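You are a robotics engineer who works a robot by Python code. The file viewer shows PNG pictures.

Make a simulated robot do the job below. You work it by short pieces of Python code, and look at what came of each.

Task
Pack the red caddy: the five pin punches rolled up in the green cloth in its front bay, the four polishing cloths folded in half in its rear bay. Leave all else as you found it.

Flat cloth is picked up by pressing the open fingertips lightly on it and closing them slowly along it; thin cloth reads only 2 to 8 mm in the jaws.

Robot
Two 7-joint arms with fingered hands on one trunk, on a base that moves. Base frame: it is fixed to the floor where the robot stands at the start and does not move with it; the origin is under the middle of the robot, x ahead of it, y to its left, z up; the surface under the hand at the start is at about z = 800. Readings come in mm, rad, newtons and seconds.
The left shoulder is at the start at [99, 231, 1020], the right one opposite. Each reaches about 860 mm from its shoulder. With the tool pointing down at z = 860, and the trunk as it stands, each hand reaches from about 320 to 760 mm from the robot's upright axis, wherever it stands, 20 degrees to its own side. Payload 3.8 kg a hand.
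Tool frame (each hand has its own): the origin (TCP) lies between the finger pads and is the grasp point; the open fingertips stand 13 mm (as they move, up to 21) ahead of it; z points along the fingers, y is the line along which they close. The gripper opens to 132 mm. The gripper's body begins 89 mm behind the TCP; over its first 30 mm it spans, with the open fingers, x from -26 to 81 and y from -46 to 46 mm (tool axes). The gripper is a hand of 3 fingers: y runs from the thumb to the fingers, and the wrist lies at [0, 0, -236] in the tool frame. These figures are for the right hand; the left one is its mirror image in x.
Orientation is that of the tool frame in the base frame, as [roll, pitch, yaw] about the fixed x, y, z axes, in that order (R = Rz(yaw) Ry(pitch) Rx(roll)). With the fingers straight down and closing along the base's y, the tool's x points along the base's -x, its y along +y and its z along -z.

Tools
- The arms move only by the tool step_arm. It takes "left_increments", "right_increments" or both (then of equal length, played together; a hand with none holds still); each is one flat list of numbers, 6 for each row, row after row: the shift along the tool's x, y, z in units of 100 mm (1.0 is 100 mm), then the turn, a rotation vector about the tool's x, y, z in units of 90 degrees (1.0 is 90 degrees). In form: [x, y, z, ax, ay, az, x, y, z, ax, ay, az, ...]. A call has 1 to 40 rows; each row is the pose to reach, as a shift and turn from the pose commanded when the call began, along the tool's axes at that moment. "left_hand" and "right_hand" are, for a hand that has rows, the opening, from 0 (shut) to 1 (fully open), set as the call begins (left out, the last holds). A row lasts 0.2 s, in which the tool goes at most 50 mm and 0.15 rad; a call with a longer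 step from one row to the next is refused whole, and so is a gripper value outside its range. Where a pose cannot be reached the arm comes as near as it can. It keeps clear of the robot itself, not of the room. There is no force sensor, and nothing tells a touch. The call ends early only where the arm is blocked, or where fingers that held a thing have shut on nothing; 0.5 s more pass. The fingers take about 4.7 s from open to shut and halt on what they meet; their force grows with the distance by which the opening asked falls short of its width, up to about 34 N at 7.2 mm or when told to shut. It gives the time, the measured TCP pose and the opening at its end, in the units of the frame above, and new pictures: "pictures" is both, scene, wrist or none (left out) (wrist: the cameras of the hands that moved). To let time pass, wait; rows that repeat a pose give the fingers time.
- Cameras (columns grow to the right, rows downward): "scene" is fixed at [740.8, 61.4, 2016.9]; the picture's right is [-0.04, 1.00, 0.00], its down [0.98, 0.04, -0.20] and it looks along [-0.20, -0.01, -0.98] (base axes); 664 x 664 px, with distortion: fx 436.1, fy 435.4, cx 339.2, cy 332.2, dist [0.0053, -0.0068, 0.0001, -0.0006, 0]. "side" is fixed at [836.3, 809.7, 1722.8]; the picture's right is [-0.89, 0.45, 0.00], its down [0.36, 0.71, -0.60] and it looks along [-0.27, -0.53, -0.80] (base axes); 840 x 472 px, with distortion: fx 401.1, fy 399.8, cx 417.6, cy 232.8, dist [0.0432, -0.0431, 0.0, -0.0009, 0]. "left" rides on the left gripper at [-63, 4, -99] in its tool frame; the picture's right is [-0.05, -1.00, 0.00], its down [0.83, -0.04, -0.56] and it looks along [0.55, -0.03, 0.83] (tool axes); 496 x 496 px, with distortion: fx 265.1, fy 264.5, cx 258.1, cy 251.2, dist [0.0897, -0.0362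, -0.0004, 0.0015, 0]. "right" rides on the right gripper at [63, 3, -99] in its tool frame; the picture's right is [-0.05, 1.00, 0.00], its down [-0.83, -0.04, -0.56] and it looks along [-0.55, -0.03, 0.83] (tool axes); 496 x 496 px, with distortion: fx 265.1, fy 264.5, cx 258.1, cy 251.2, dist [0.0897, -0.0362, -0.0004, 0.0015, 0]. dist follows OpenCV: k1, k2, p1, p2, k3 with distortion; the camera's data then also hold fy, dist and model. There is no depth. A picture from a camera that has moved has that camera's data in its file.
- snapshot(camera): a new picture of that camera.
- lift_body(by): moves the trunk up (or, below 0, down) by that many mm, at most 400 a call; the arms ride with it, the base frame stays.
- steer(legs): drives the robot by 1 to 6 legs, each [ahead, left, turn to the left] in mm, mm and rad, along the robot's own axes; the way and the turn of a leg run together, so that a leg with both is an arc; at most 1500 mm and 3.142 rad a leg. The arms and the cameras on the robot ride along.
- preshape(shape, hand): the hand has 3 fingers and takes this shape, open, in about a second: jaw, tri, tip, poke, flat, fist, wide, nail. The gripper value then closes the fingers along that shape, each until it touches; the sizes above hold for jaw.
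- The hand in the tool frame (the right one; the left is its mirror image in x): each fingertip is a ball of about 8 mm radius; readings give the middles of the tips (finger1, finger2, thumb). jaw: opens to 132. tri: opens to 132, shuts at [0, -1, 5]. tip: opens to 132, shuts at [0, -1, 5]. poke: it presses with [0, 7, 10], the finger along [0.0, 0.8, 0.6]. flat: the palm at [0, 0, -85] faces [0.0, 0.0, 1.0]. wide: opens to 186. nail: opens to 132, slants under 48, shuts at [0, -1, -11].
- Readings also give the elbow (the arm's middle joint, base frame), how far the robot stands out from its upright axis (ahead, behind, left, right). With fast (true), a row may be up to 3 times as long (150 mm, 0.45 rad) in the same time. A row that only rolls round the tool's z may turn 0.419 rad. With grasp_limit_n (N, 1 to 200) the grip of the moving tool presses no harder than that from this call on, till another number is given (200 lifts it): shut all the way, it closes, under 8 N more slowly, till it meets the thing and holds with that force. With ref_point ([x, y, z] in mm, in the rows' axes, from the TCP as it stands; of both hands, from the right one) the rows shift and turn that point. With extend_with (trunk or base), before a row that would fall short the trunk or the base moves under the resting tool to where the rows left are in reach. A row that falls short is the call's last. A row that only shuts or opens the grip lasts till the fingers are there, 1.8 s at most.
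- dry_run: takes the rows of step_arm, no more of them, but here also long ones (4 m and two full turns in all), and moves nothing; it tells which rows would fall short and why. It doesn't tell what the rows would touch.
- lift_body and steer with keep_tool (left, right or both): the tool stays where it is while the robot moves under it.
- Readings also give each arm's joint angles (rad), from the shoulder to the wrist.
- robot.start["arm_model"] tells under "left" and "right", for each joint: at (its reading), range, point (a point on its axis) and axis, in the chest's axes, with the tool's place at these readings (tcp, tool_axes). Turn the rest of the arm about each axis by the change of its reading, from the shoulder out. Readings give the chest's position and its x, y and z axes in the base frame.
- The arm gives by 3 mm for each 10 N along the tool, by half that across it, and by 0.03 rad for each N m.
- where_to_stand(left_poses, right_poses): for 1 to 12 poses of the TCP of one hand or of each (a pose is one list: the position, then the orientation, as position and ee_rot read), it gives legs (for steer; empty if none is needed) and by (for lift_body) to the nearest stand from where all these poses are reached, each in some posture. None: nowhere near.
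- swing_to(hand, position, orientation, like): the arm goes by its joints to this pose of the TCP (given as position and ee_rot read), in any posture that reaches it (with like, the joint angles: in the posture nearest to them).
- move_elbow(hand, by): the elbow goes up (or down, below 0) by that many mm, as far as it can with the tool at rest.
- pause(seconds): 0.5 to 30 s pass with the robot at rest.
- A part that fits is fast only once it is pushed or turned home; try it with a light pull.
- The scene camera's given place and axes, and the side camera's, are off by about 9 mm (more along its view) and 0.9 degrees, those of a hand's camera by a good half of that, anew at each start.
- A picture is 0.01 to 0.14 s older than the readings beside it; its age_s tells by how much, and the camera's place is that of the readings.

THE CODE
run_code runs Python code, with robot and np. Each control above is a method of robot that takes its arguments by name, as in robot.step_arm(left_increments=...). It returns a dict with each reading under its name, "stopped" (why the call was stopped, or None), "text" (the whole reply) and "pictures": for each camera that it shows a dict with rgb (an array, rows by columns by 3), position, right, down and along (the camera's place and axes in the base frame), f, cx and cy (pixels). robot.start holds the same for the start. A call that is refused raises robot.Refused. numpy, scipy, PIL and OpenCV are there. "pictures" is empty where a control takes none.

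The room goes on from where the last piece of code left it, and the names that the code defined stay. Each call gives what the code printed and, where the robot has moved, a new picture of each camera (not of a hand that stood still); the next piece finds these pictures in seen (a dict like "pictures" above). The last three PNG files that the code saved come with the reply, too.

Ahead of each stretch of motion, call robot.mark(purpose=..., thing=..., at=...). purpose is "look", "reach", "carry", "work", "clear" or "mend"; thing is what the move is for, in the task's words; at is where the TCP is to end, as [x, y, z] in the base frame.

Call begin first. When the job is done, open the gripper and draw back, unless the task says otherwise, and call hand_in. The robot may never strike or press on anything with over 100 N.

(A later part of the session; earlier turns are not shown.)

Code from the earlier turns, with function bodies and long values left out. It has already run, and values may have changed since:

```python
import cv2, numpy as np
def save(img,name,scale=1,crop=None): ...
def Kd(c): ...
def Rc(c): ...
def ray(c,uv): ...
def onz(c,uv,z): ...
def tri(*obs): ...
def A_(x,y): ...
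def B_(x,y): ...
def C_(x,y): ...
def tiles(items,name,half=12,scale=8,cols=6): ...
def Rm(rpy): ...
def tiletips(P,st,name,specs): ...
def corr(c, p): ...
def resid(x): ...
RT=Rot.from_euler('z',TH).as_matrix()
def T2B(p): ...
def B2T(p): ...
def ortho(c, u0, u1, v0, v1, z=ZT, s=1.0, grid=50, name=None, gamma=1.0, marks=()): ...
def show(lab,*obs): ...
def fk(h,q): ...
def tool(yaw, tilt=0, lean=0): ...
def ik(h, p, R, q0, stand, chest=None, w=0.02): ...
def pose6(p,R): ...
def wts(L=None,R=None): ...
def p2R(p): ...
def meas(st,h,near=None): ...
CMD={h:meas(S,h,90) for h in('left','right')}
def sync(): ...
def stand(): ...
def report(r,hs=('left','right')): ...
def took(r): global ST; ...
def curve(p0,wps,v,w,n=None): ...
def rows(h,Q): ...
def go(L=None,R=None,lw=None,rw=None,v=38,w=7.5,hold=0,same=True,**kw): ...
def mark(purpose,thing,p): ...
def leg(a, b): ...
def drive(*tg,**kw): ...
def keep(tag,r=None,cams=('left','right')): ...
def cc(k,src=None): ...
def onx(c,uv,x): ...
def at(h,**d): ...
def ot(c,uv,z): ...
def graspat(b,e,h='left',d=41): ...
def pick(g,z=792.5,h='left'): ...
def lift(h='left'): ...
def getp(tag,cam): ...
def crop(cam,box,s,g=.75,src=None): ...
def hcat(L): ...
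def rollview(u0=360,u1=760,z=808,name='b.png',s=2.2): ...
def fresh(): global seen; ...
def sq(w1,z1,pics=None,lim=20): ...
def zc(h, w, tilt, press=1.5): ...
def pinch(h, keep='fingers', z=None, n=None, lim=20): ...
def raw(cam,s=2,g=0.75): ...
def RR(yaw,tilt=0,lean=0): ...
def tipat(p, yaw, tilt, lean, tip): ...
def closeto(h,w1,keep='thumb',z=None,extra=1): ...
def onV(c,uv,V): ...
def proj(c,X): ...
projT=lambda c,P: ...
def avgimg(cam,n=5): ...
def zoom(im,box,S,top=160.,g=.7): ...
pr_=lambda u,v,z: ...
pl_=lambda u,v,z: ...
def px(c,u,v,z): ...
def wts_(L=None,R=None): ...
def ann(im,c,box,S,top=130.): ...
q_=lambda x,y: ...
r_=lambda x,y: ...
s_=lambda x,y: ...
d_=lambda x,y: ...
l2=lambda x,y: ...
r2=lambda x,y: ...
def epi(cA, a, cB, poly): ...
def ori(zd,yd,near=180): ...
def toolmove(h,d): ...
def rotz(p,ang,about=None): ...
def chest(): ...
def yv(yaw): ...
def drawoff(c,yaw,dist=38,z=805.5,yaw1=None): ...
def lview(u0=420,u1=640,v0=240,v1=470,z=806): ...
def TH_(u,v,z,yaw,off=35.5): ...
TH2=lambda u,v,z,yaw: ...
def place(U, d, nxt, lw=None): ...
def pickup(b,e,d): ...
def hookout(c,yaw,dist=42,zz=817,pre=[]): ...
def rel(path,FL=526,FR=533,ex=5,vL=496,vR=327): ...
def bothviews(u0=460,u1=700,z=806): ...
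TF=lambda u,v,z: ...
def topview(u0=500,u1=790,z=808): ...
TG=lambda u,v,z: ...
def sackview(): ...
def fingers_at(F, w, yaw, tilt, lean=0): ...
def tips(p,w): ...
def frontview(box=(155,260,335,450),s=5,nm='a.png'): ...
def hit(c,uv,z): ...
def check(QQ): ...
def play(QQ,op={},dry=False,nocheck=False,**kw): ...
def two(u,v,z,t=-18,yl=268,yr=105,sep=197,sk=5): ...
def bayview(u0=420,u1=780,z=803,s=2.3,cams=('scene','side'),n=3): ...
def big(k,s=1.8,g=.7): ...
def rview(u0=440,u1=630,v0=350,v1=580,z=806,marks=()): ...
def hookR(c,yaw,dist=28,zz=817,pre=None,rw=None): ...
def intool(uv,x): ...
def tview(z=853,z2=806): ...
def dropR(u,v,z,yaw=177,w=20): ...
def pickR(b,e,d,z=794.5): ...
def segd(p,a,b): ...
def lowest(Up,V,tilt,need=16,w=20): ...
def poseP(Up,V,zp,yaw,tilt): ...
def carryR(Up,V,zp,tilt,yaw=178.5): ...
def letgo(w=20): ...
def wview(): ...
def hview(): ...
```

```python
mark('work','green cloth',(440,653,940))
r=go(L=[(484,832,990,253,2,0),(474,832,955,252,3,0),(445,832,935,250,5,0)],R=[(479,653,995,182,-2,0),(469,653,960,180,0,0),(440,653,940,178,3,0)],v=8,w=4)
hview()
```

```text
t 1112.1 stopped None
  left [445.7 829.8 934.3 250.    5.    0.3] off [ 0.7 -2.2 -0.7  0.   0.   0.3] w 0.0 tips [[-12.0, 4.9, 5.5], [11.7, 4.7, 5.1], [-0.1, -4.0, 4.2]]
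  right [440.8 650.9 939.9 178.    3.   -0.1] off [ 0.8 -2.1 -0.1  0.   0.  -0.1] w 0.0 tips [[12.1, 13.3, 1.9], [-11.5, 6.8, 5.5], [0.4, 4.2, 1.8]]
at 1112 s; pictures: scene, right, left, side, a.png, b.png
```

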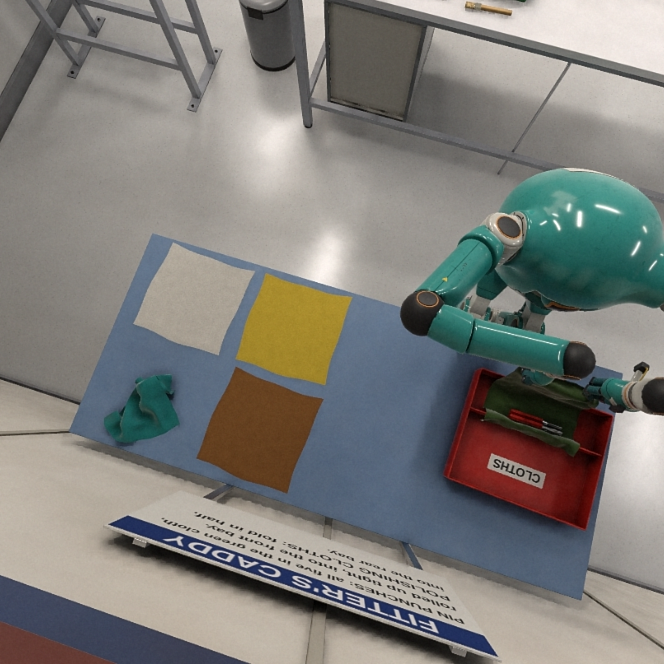

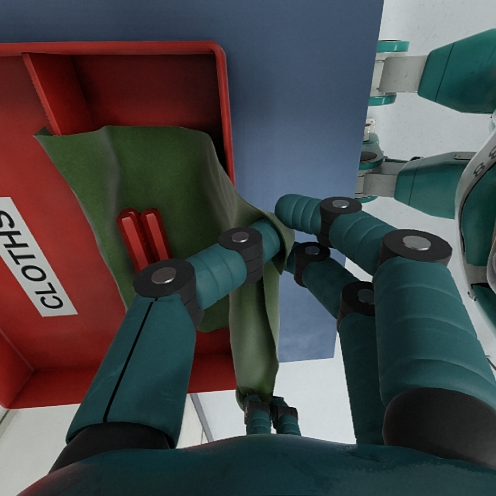

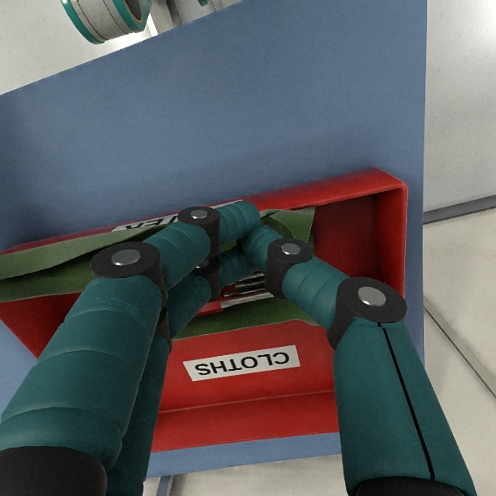

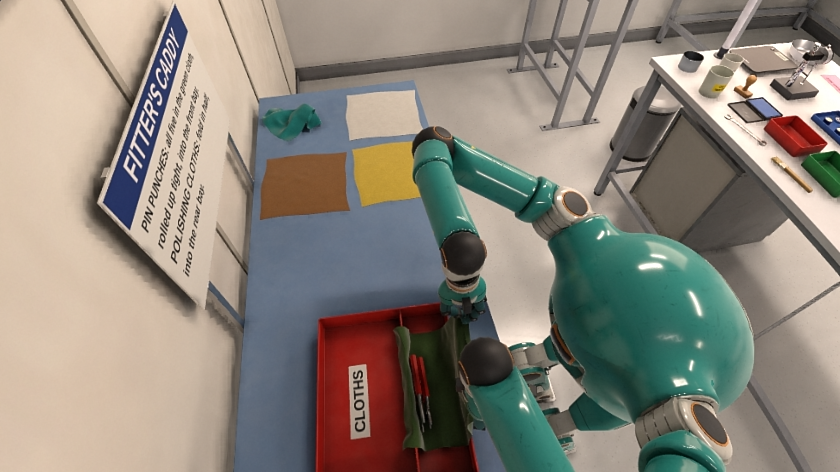

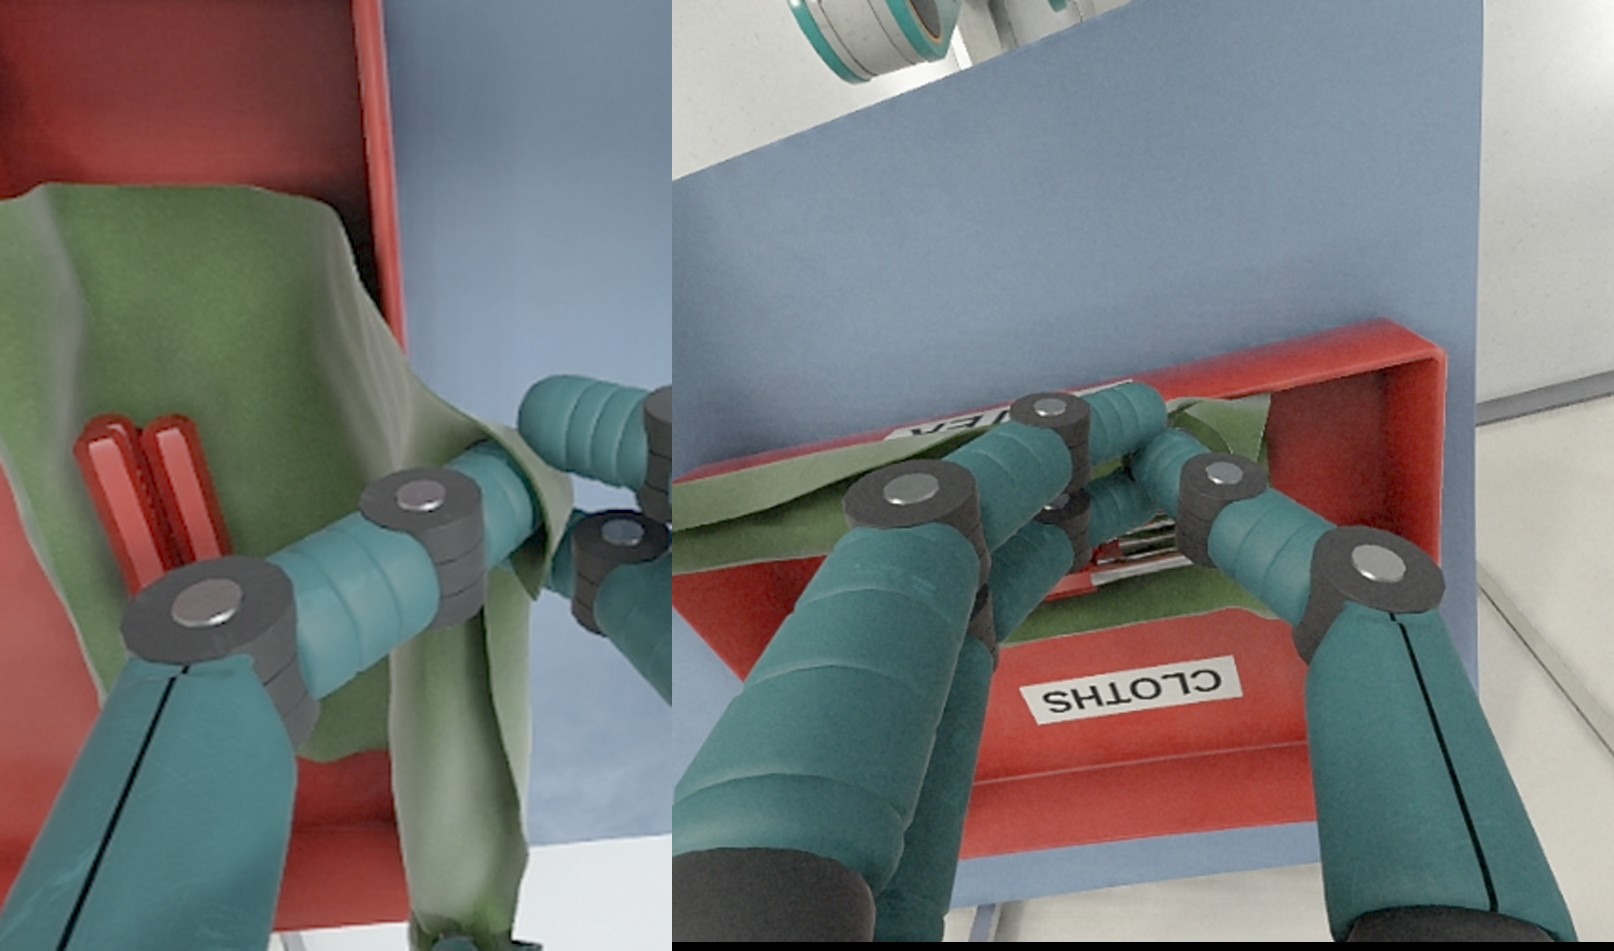

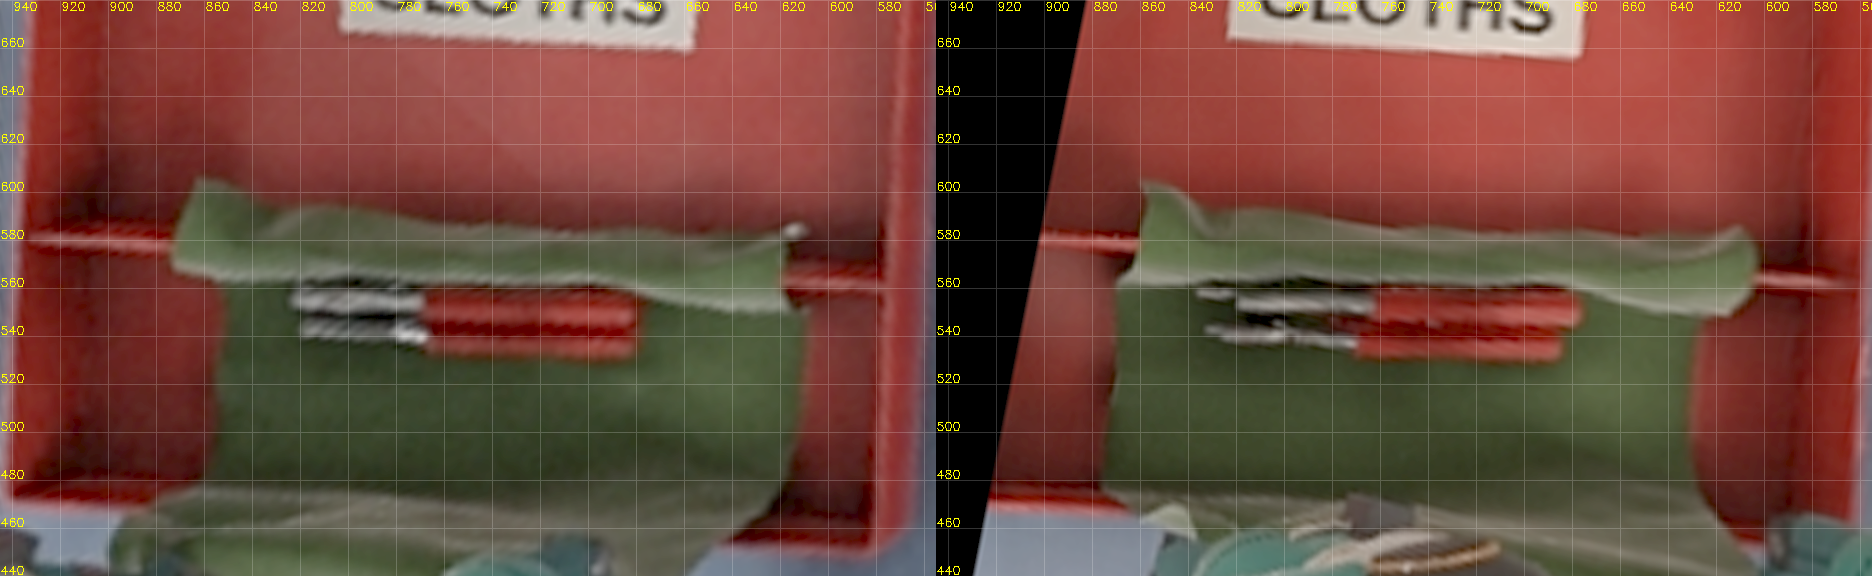

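```python
mark('work','green cloth',(388,653,850))
L=[(418,832,912,247,8,0),(398,832,880,244,10,0),(396,832,845,242,10,0)]; R=[(413,653,917,174,5,0),(393,653,885,168,6,0),(391,653,850,164,6,0)]
r=go(L=L,R=R,v=14,w=5)
fresh()
save(hcat([big('right',1.9,.6),big('left',1.9,.6)]),'a.png')
bayview(u0=330,u1=640,z=830,s=2.4)
```

```text
t 1114.7 stopped None
  left [396.8 829.9 844.7 242.    9.9  -0.1] off [ 0.8 -2.1 -0.3  0.  -0.1 -0.1] w 0.0 tips [[-12.0, 4.9, 5.5], [11.7, 4.7, 5.1], [-0.1, -4.0, 4.2]]
  right [392.2 651.1 849.2 163.9   6.   -0.1] off [ 1.2 -1.9 -0.8 -0.1 -0.  -0.1] w 0.0 tips [[12.1, 13.3, 1.9], [-11.5, 6.8, 5.5], [0.4, 4.2, 1.8]]
at 1115 s; pictures: scene, right, left, side, a.png, b.png
```

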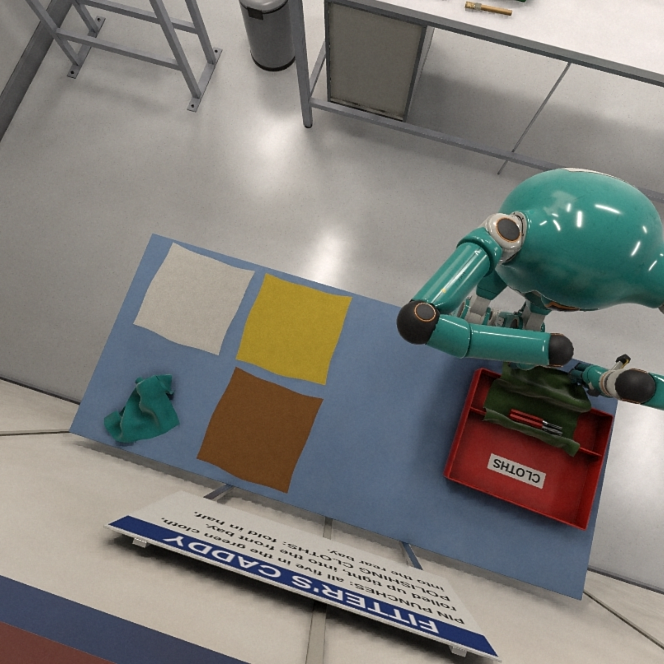

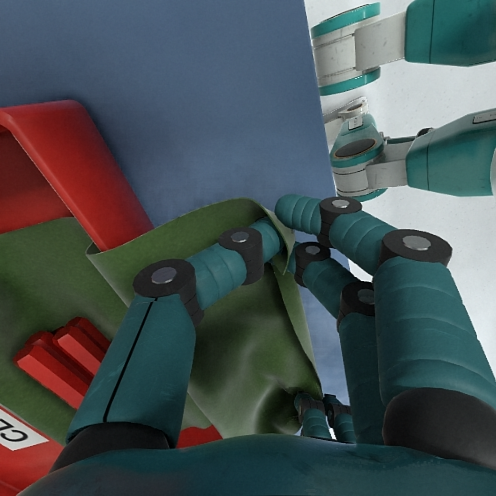

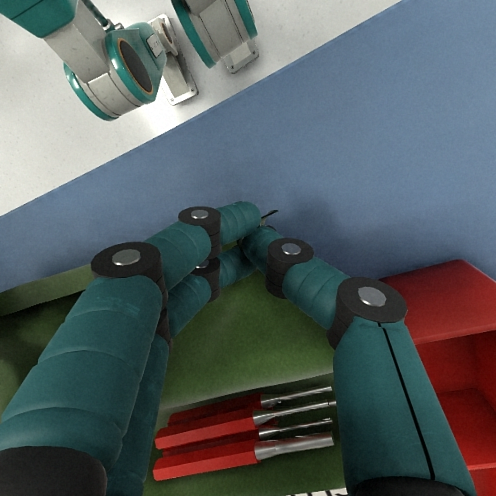

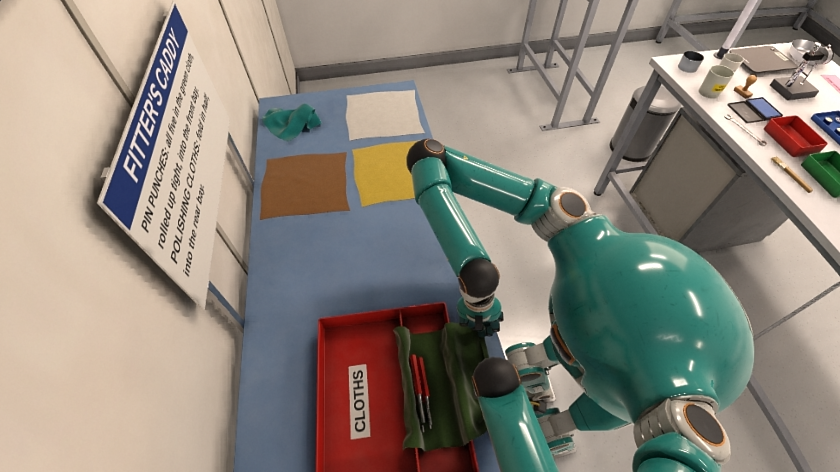

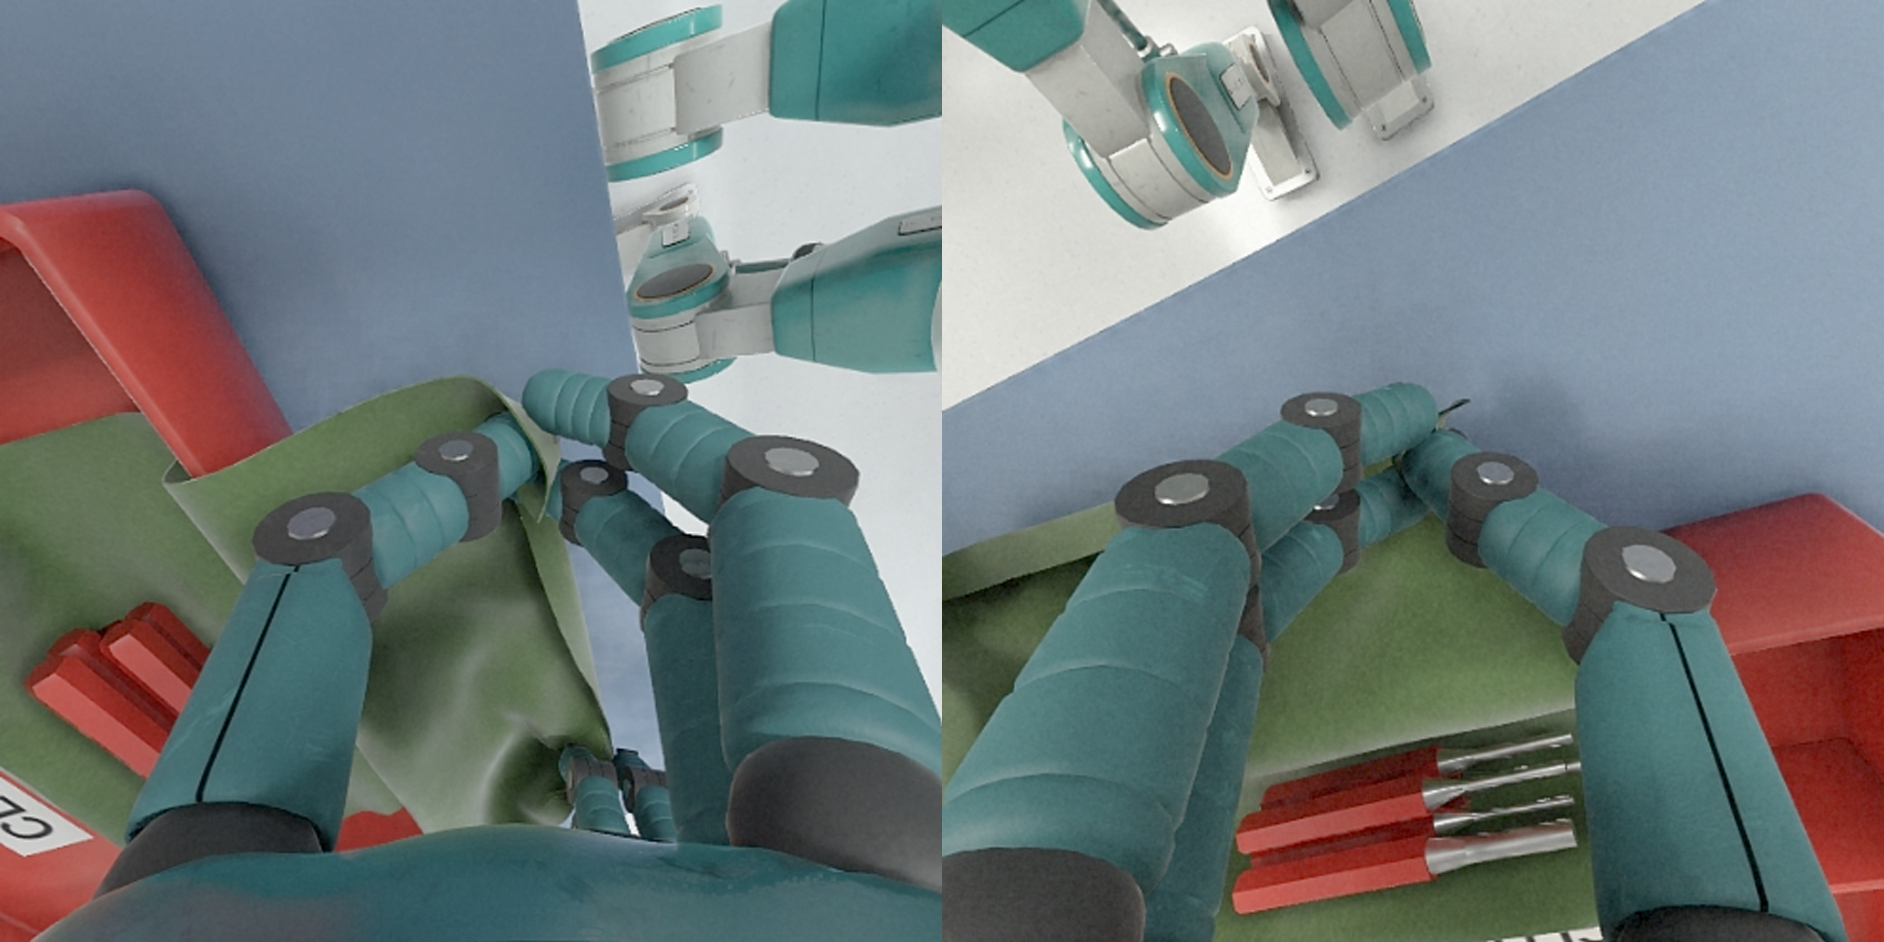

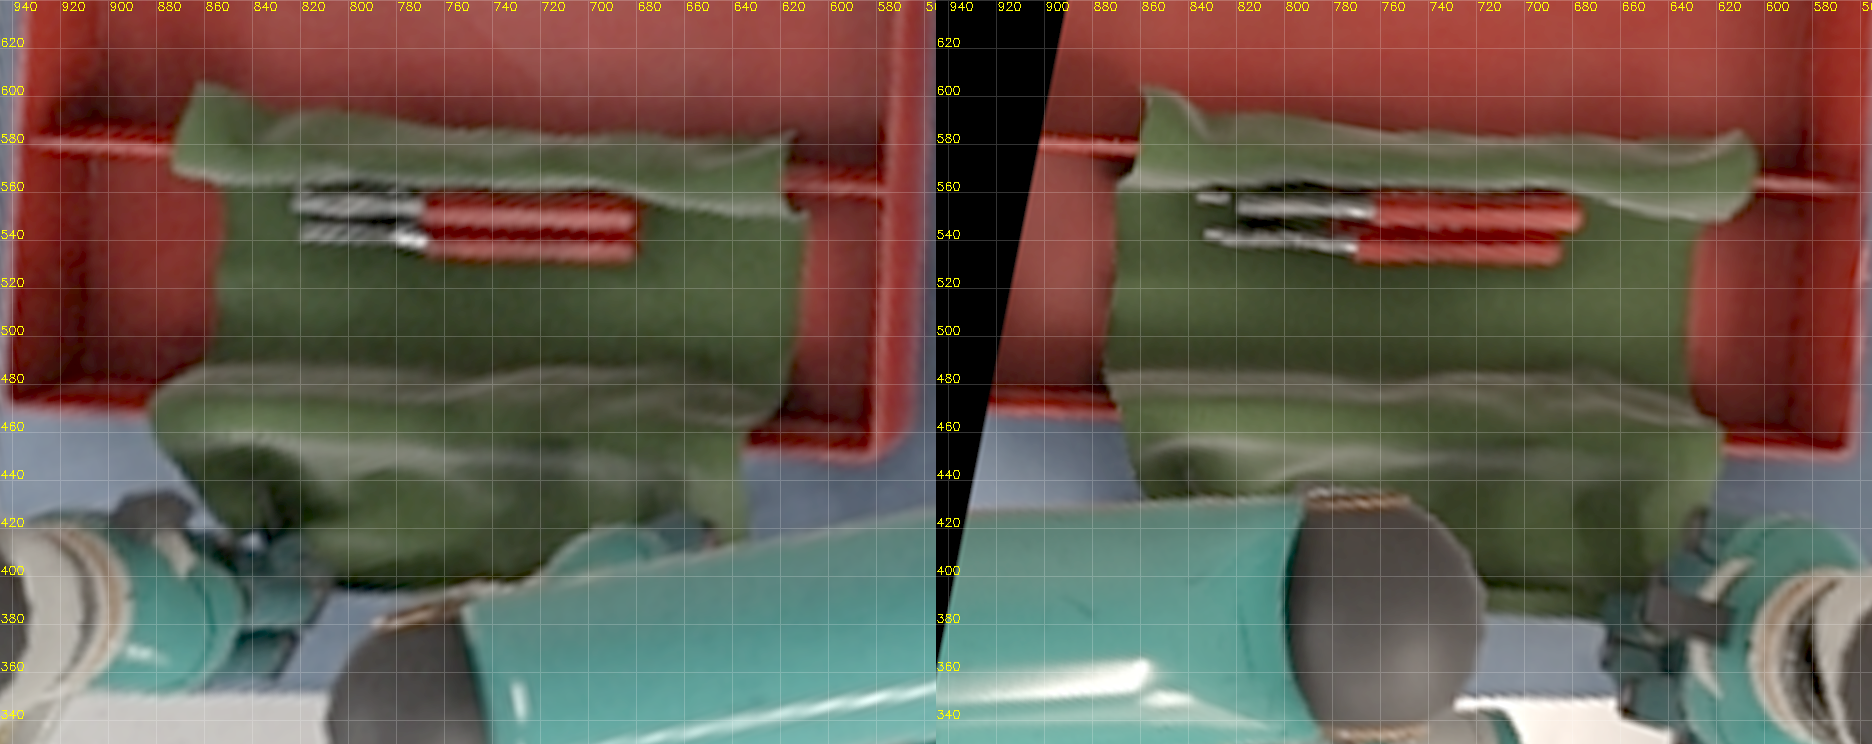

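```python
def thumb_at(T,w,yaw,tilt,lean=0): return np.r_[np.array(T,float)-RR(yaw,tilt,lean)@np.array([0,-w/2-8,4.]),yaw,tilt,lean]
mark('clear','green cloth',(372,653,838))
QL=curve(CMD['left'],[(386,832,836,240,10,0),(378,833,836,238,10,0)],5,4,n=5); QR=curve(CMD['right'],[(379,653,838,164,6,0),(364,653,836,164,6,0)],6,4,n=5)
r=play({'left':QL,'right':QR},{'left':80,'right':80})
mark('reach','green cloth',thumb_at((612,680,850),80,177,38))
L=[(382,832,880,232,10,0),(450,826,915,205,18,0),thumb_at((606,815,885),80,178,34),thumb_at((614,815,852),80,177,38)]
R=[(368,655,880,166,8,0),(445,668,915,172,18,0),thumb_at((604,680,885),80,177,34),thumb_at((612,680,852),80,177,38)]
r=go(L=L,R=R,v=30)
fresh()
save(hcat([big('right',1.9,.6),big('left',1.9,.6)]),'a.png')
bayview(u0=330,u1=640,z=815,s=2.4)
```

```text
t 1116.1 stopped None
  left [378.6 830.9 835.6 238.    9.9   0.1] off [ 0.6 -2.1 -0.4  0.  -0.1  0.1] w 79.4 tips [[-12.3, 47.6, 5.2], [12.1, 47.8, 4.8], [-0.4, -49.7, 3.5]]
  right [365.4 651.1 835.2 163.9   6.   -0.1] off [ 1.4 -1.9 -0.8 -0.1 -0.  -0.1] w 78.4 tips [[11.8, 47.3, 4.7], [-12.2, 48.3, 5.0], [-0.6, -48.2, 3.6]]
t 1119.4 stopped None
  left [579.3 815.1 884.5 177.1  38.1   0. ] off [ 0.6 -2.4 -0.2  0.1  0.1  0. ] w 79.4 tips [[-12.3, 47.6, 5.2], [12.1, 47.8, 4.8], [-0.4, -49.7, 3.5]]
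  right [578.1 680.8 884.5 177.1  37.9   0.1] off [ 1.4 -1.7 -0.2  0.1 -0.1  0.1] w 78.4 tips [[11.8, 47.3, 4.7], [-12.2, 48.3, 5.0], [-0.6, -48.2, 3.6]]
at 1119 s; pictures: scene, right, left, side, a.png, b.png
```

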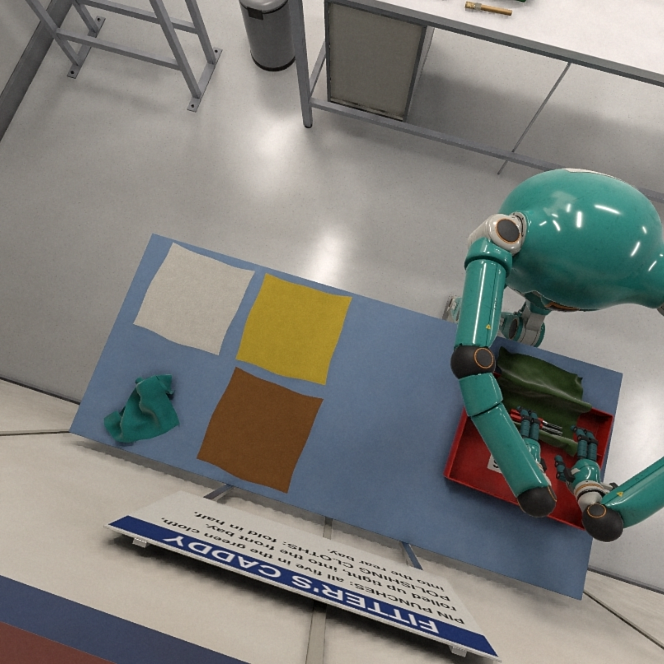

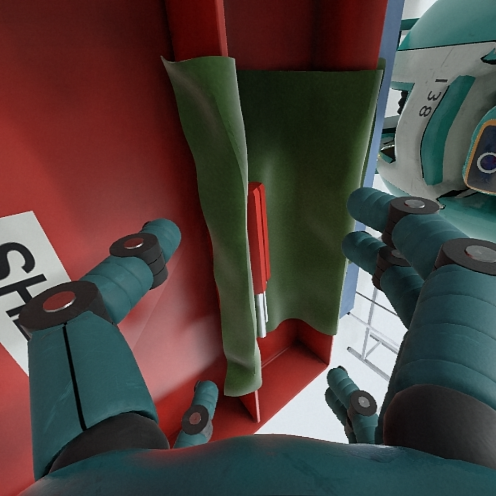

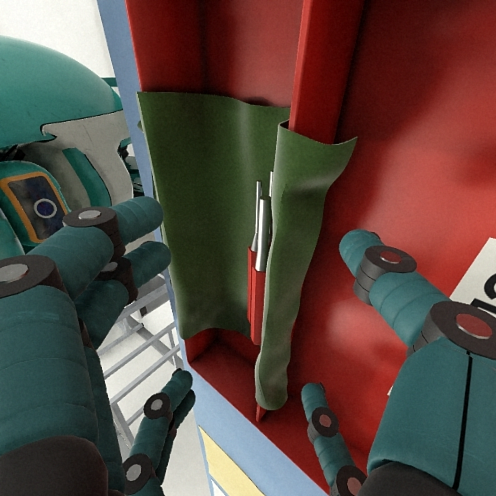

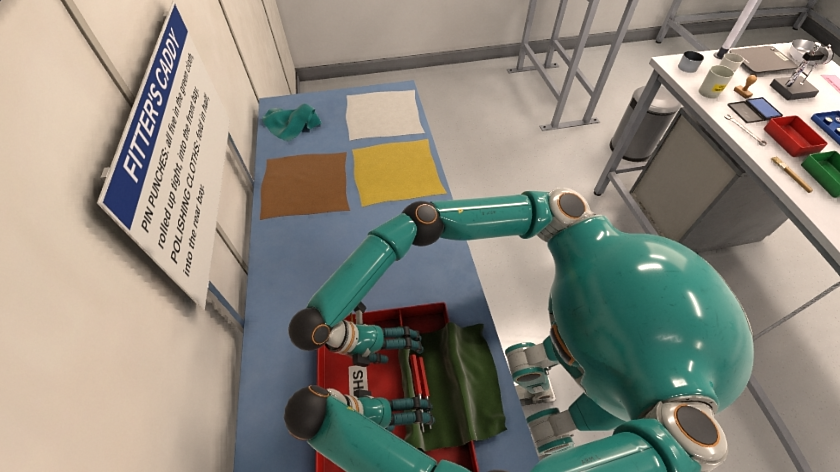

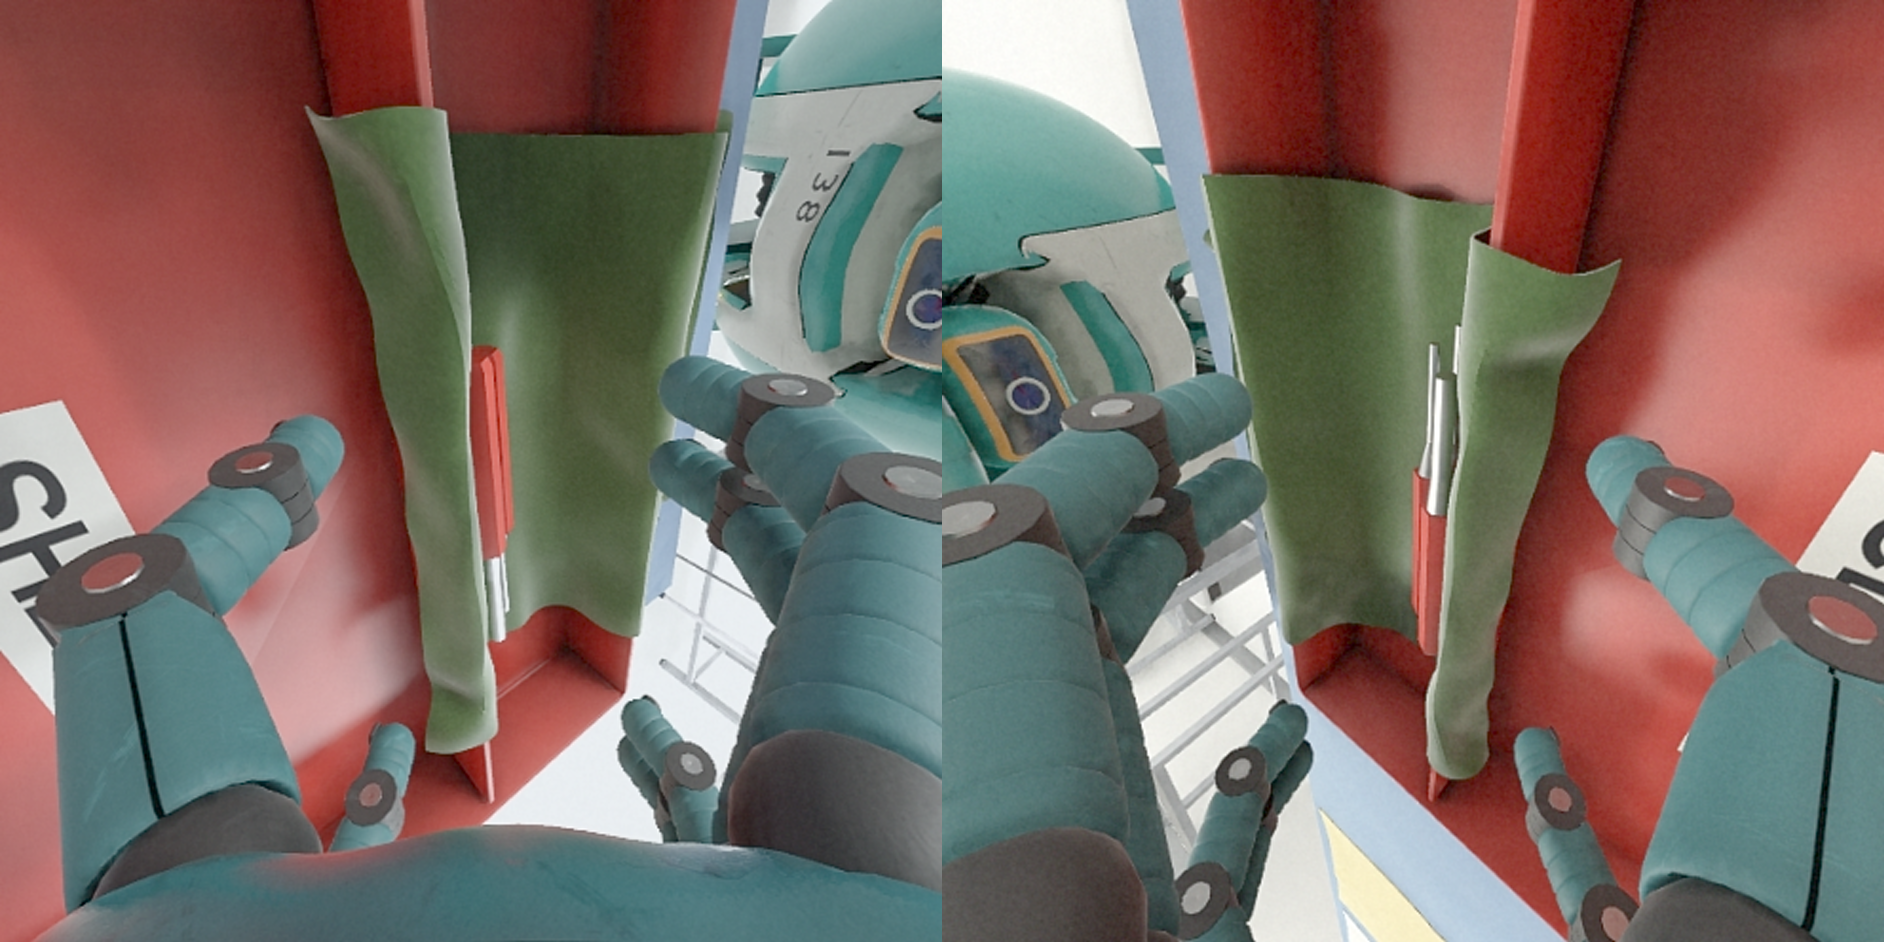

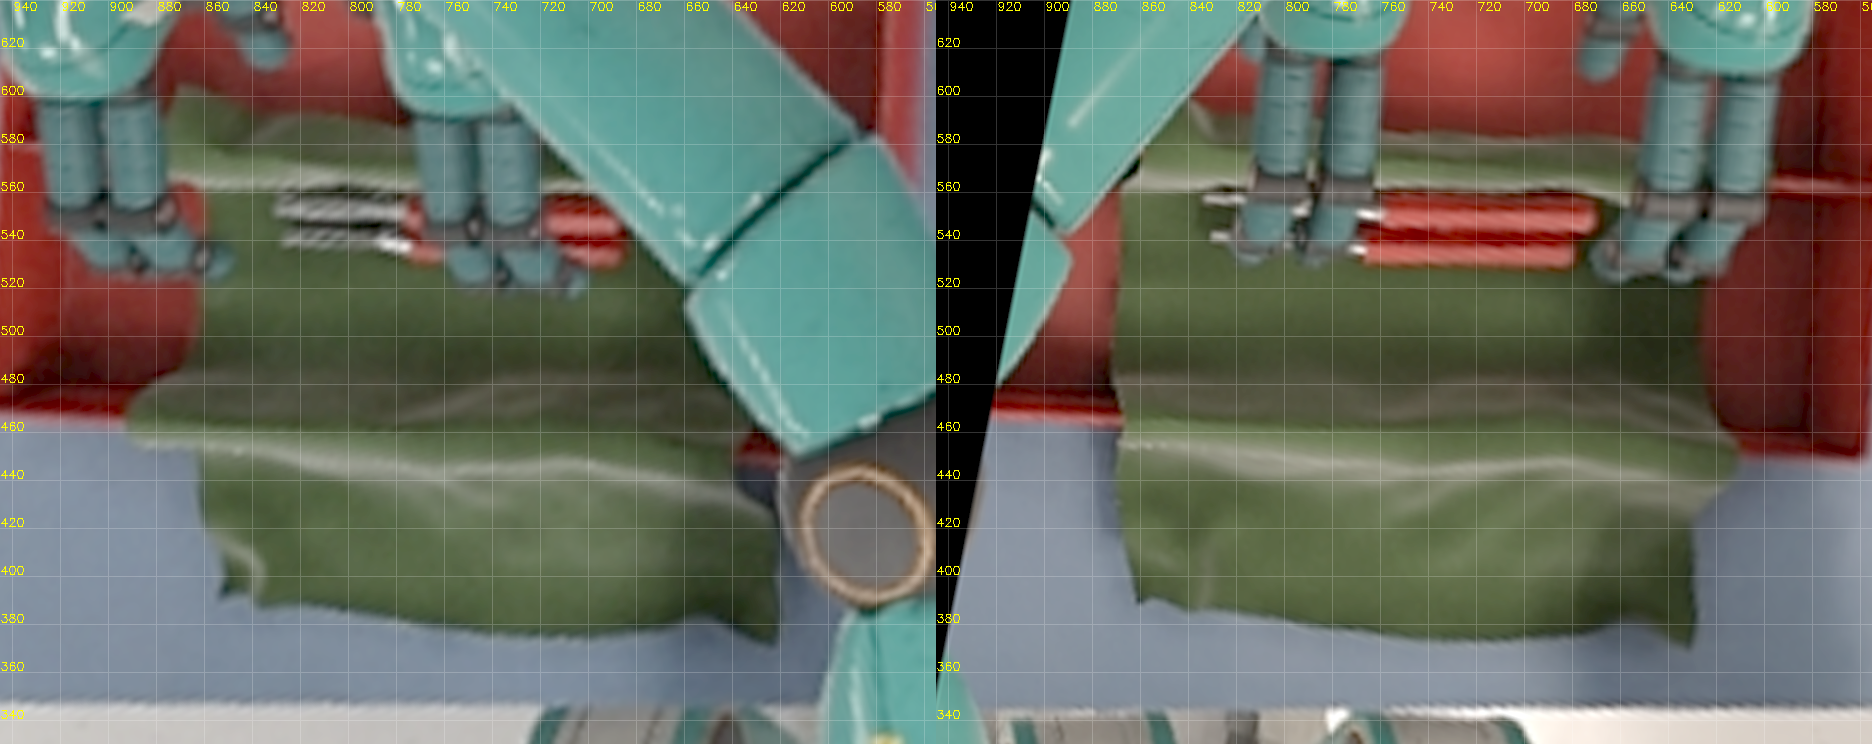

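```python
save(np.vstack([ortho(cc(k),530,620,570,940,z=852,s=5,grid=10,gamma=.6) for k in('right','left')]),'a.png')
def atU(c,uv,U):
    o=B2T(np.array(c['position'])); d=RT.T@ray(c,uv)[0]; t=(U-o[0])/d[0]; return (o+t*d).round(1)
cr,cl=cc('right'),cc('left')
for uv in[(162,57),(180,130),(197,175),(203,215),(213,260),(223,330)]: print('r',uv,atU(cr,uv,580),atU(cr,uv,586))
for uv in[(357,138),(329,190),(322,230),(313,265),(300,310),(291,345)]: print('l',uv,atU(cl,uv,580),atU(cl,uv,586))
```

```text
r (162, 57) [580.  610.5 826.7] [586.  611.3 841.4]
r (180, 130) [580.  639.7 826.2] [586.  637.6 841. ]
r (197, 175) [580.  661.3 834. ] [586.  656.9 847.9]
r (203, 215) [580.  686.9 828.9] [586.  680.  843.3]
r (213, 260) [580.  721.8 827.4] [586.  711.3 842. ]
r (223, 330) [580.  807.4 812.5] [586.  788.2 828.6]
l (357, 138) [580.  844.4 783.2] [586.  847.8 800.4]
l (329, 190) [580.  820.3 812.5] [586.  826.  826.8]
l (322, 230) [580.  793.2 813.3] [586.  801.5 827.6]
l (313, 265) [580.  767.9 819.4] [586.  778.7 833.1]
l (300, 310) [580.  733.3 831.3] [586.  747.5 843.8]
l (291, 345) [580.  702.2 840. ] [586.  719.4 851.7]
at 1119 s; pictures: a.png
```

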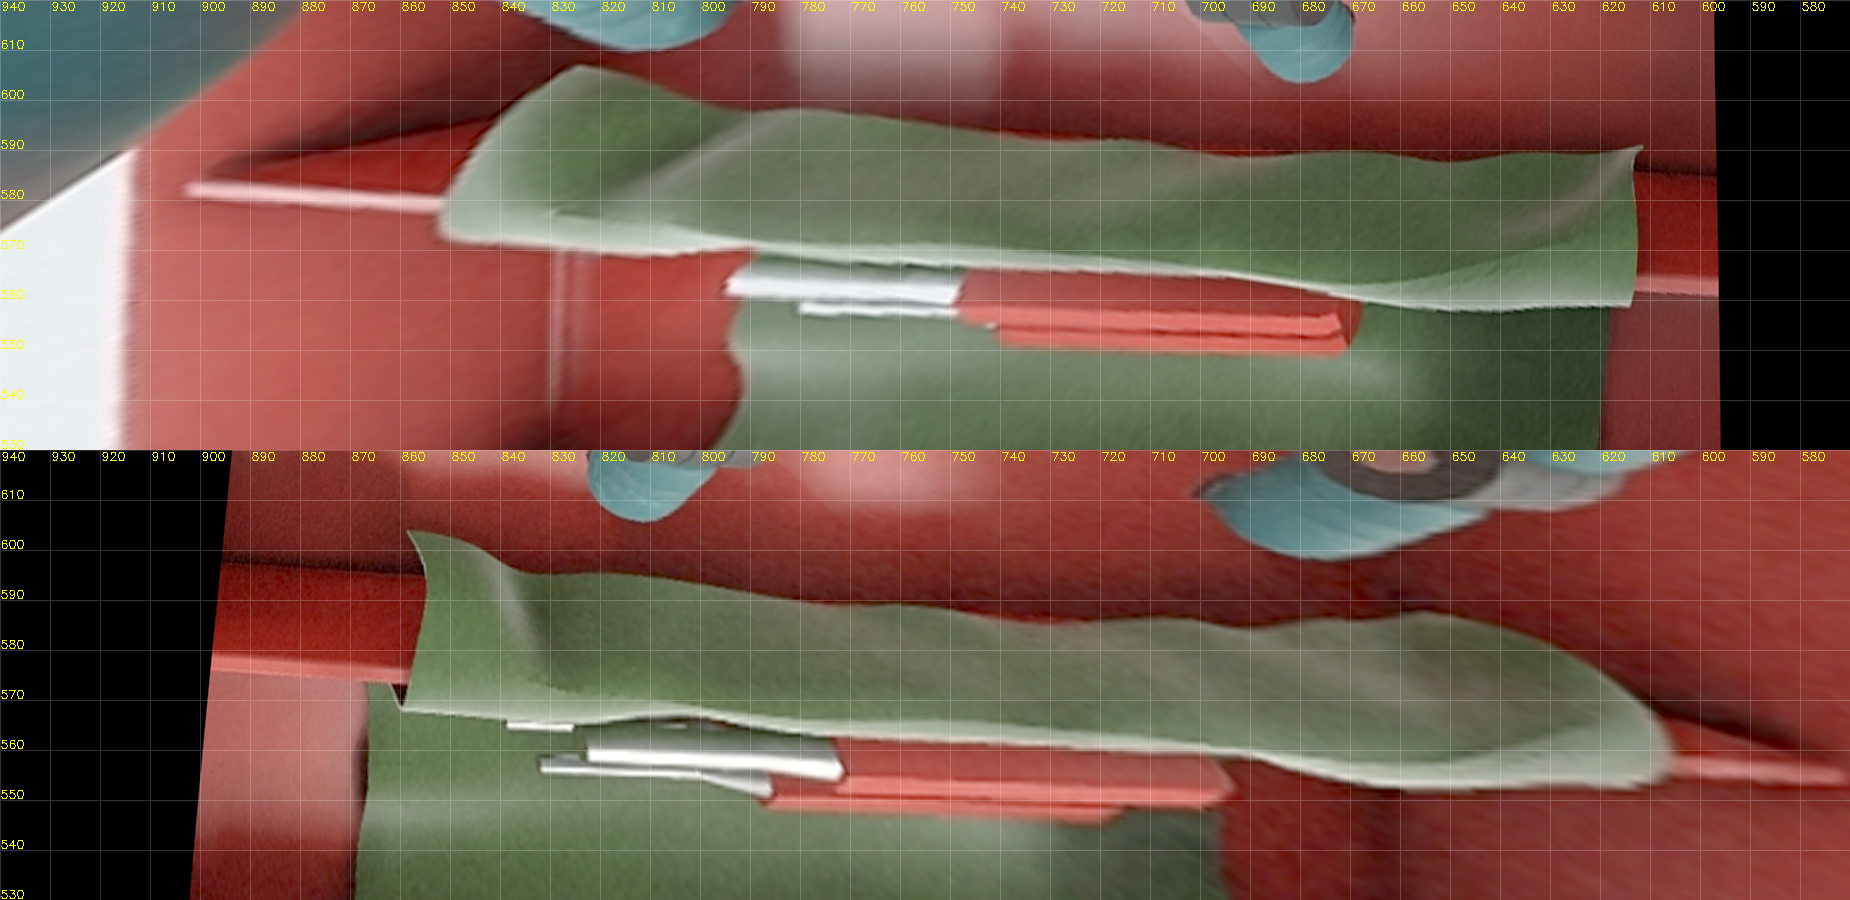

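```python
def TT(pts,V,du): return [thumb_at((p[0]+du,V,p[1]),79,177,p[2]) for p in pts]
pts=[(604,826,38),(590,818,38),(578,820,38),(577.3,842,38),(576,860,38)]
mark('work','green cloth',TT(pts,673,0)[-1])
r=go(L=TT(pts,817,4.8),R=TT(pts,673,0),v=9)
fresh()
save(hcat([big('right',1.9,.6),big('left',1.9,.6)]),'a.png')
```

```text
t 1122.5 stopped None
  left [546.9 817.7 892.8 177.2  38.1   0. ] off [ 1.  -1.7  0.4  0.2  0.1  0. ] w 79.4 tips [[-12.3, 47.6, 5.2], [12.1, 47.8, 4.8], [-0.4, -49.7, 3.5]]
  right [542.  673.1 891.6 177.1  37.9   0.1] off [ 0.9 -2.4 -0.8  0.1 -0.1  0.1] w 78.4 tips [[11.8, 47.3, 4.7], [-12.2, 48.3, 5.0], [-0.6, -48.2, 3.6]]
at 1122 s; pictures: scene, right, left, side, a.png
```

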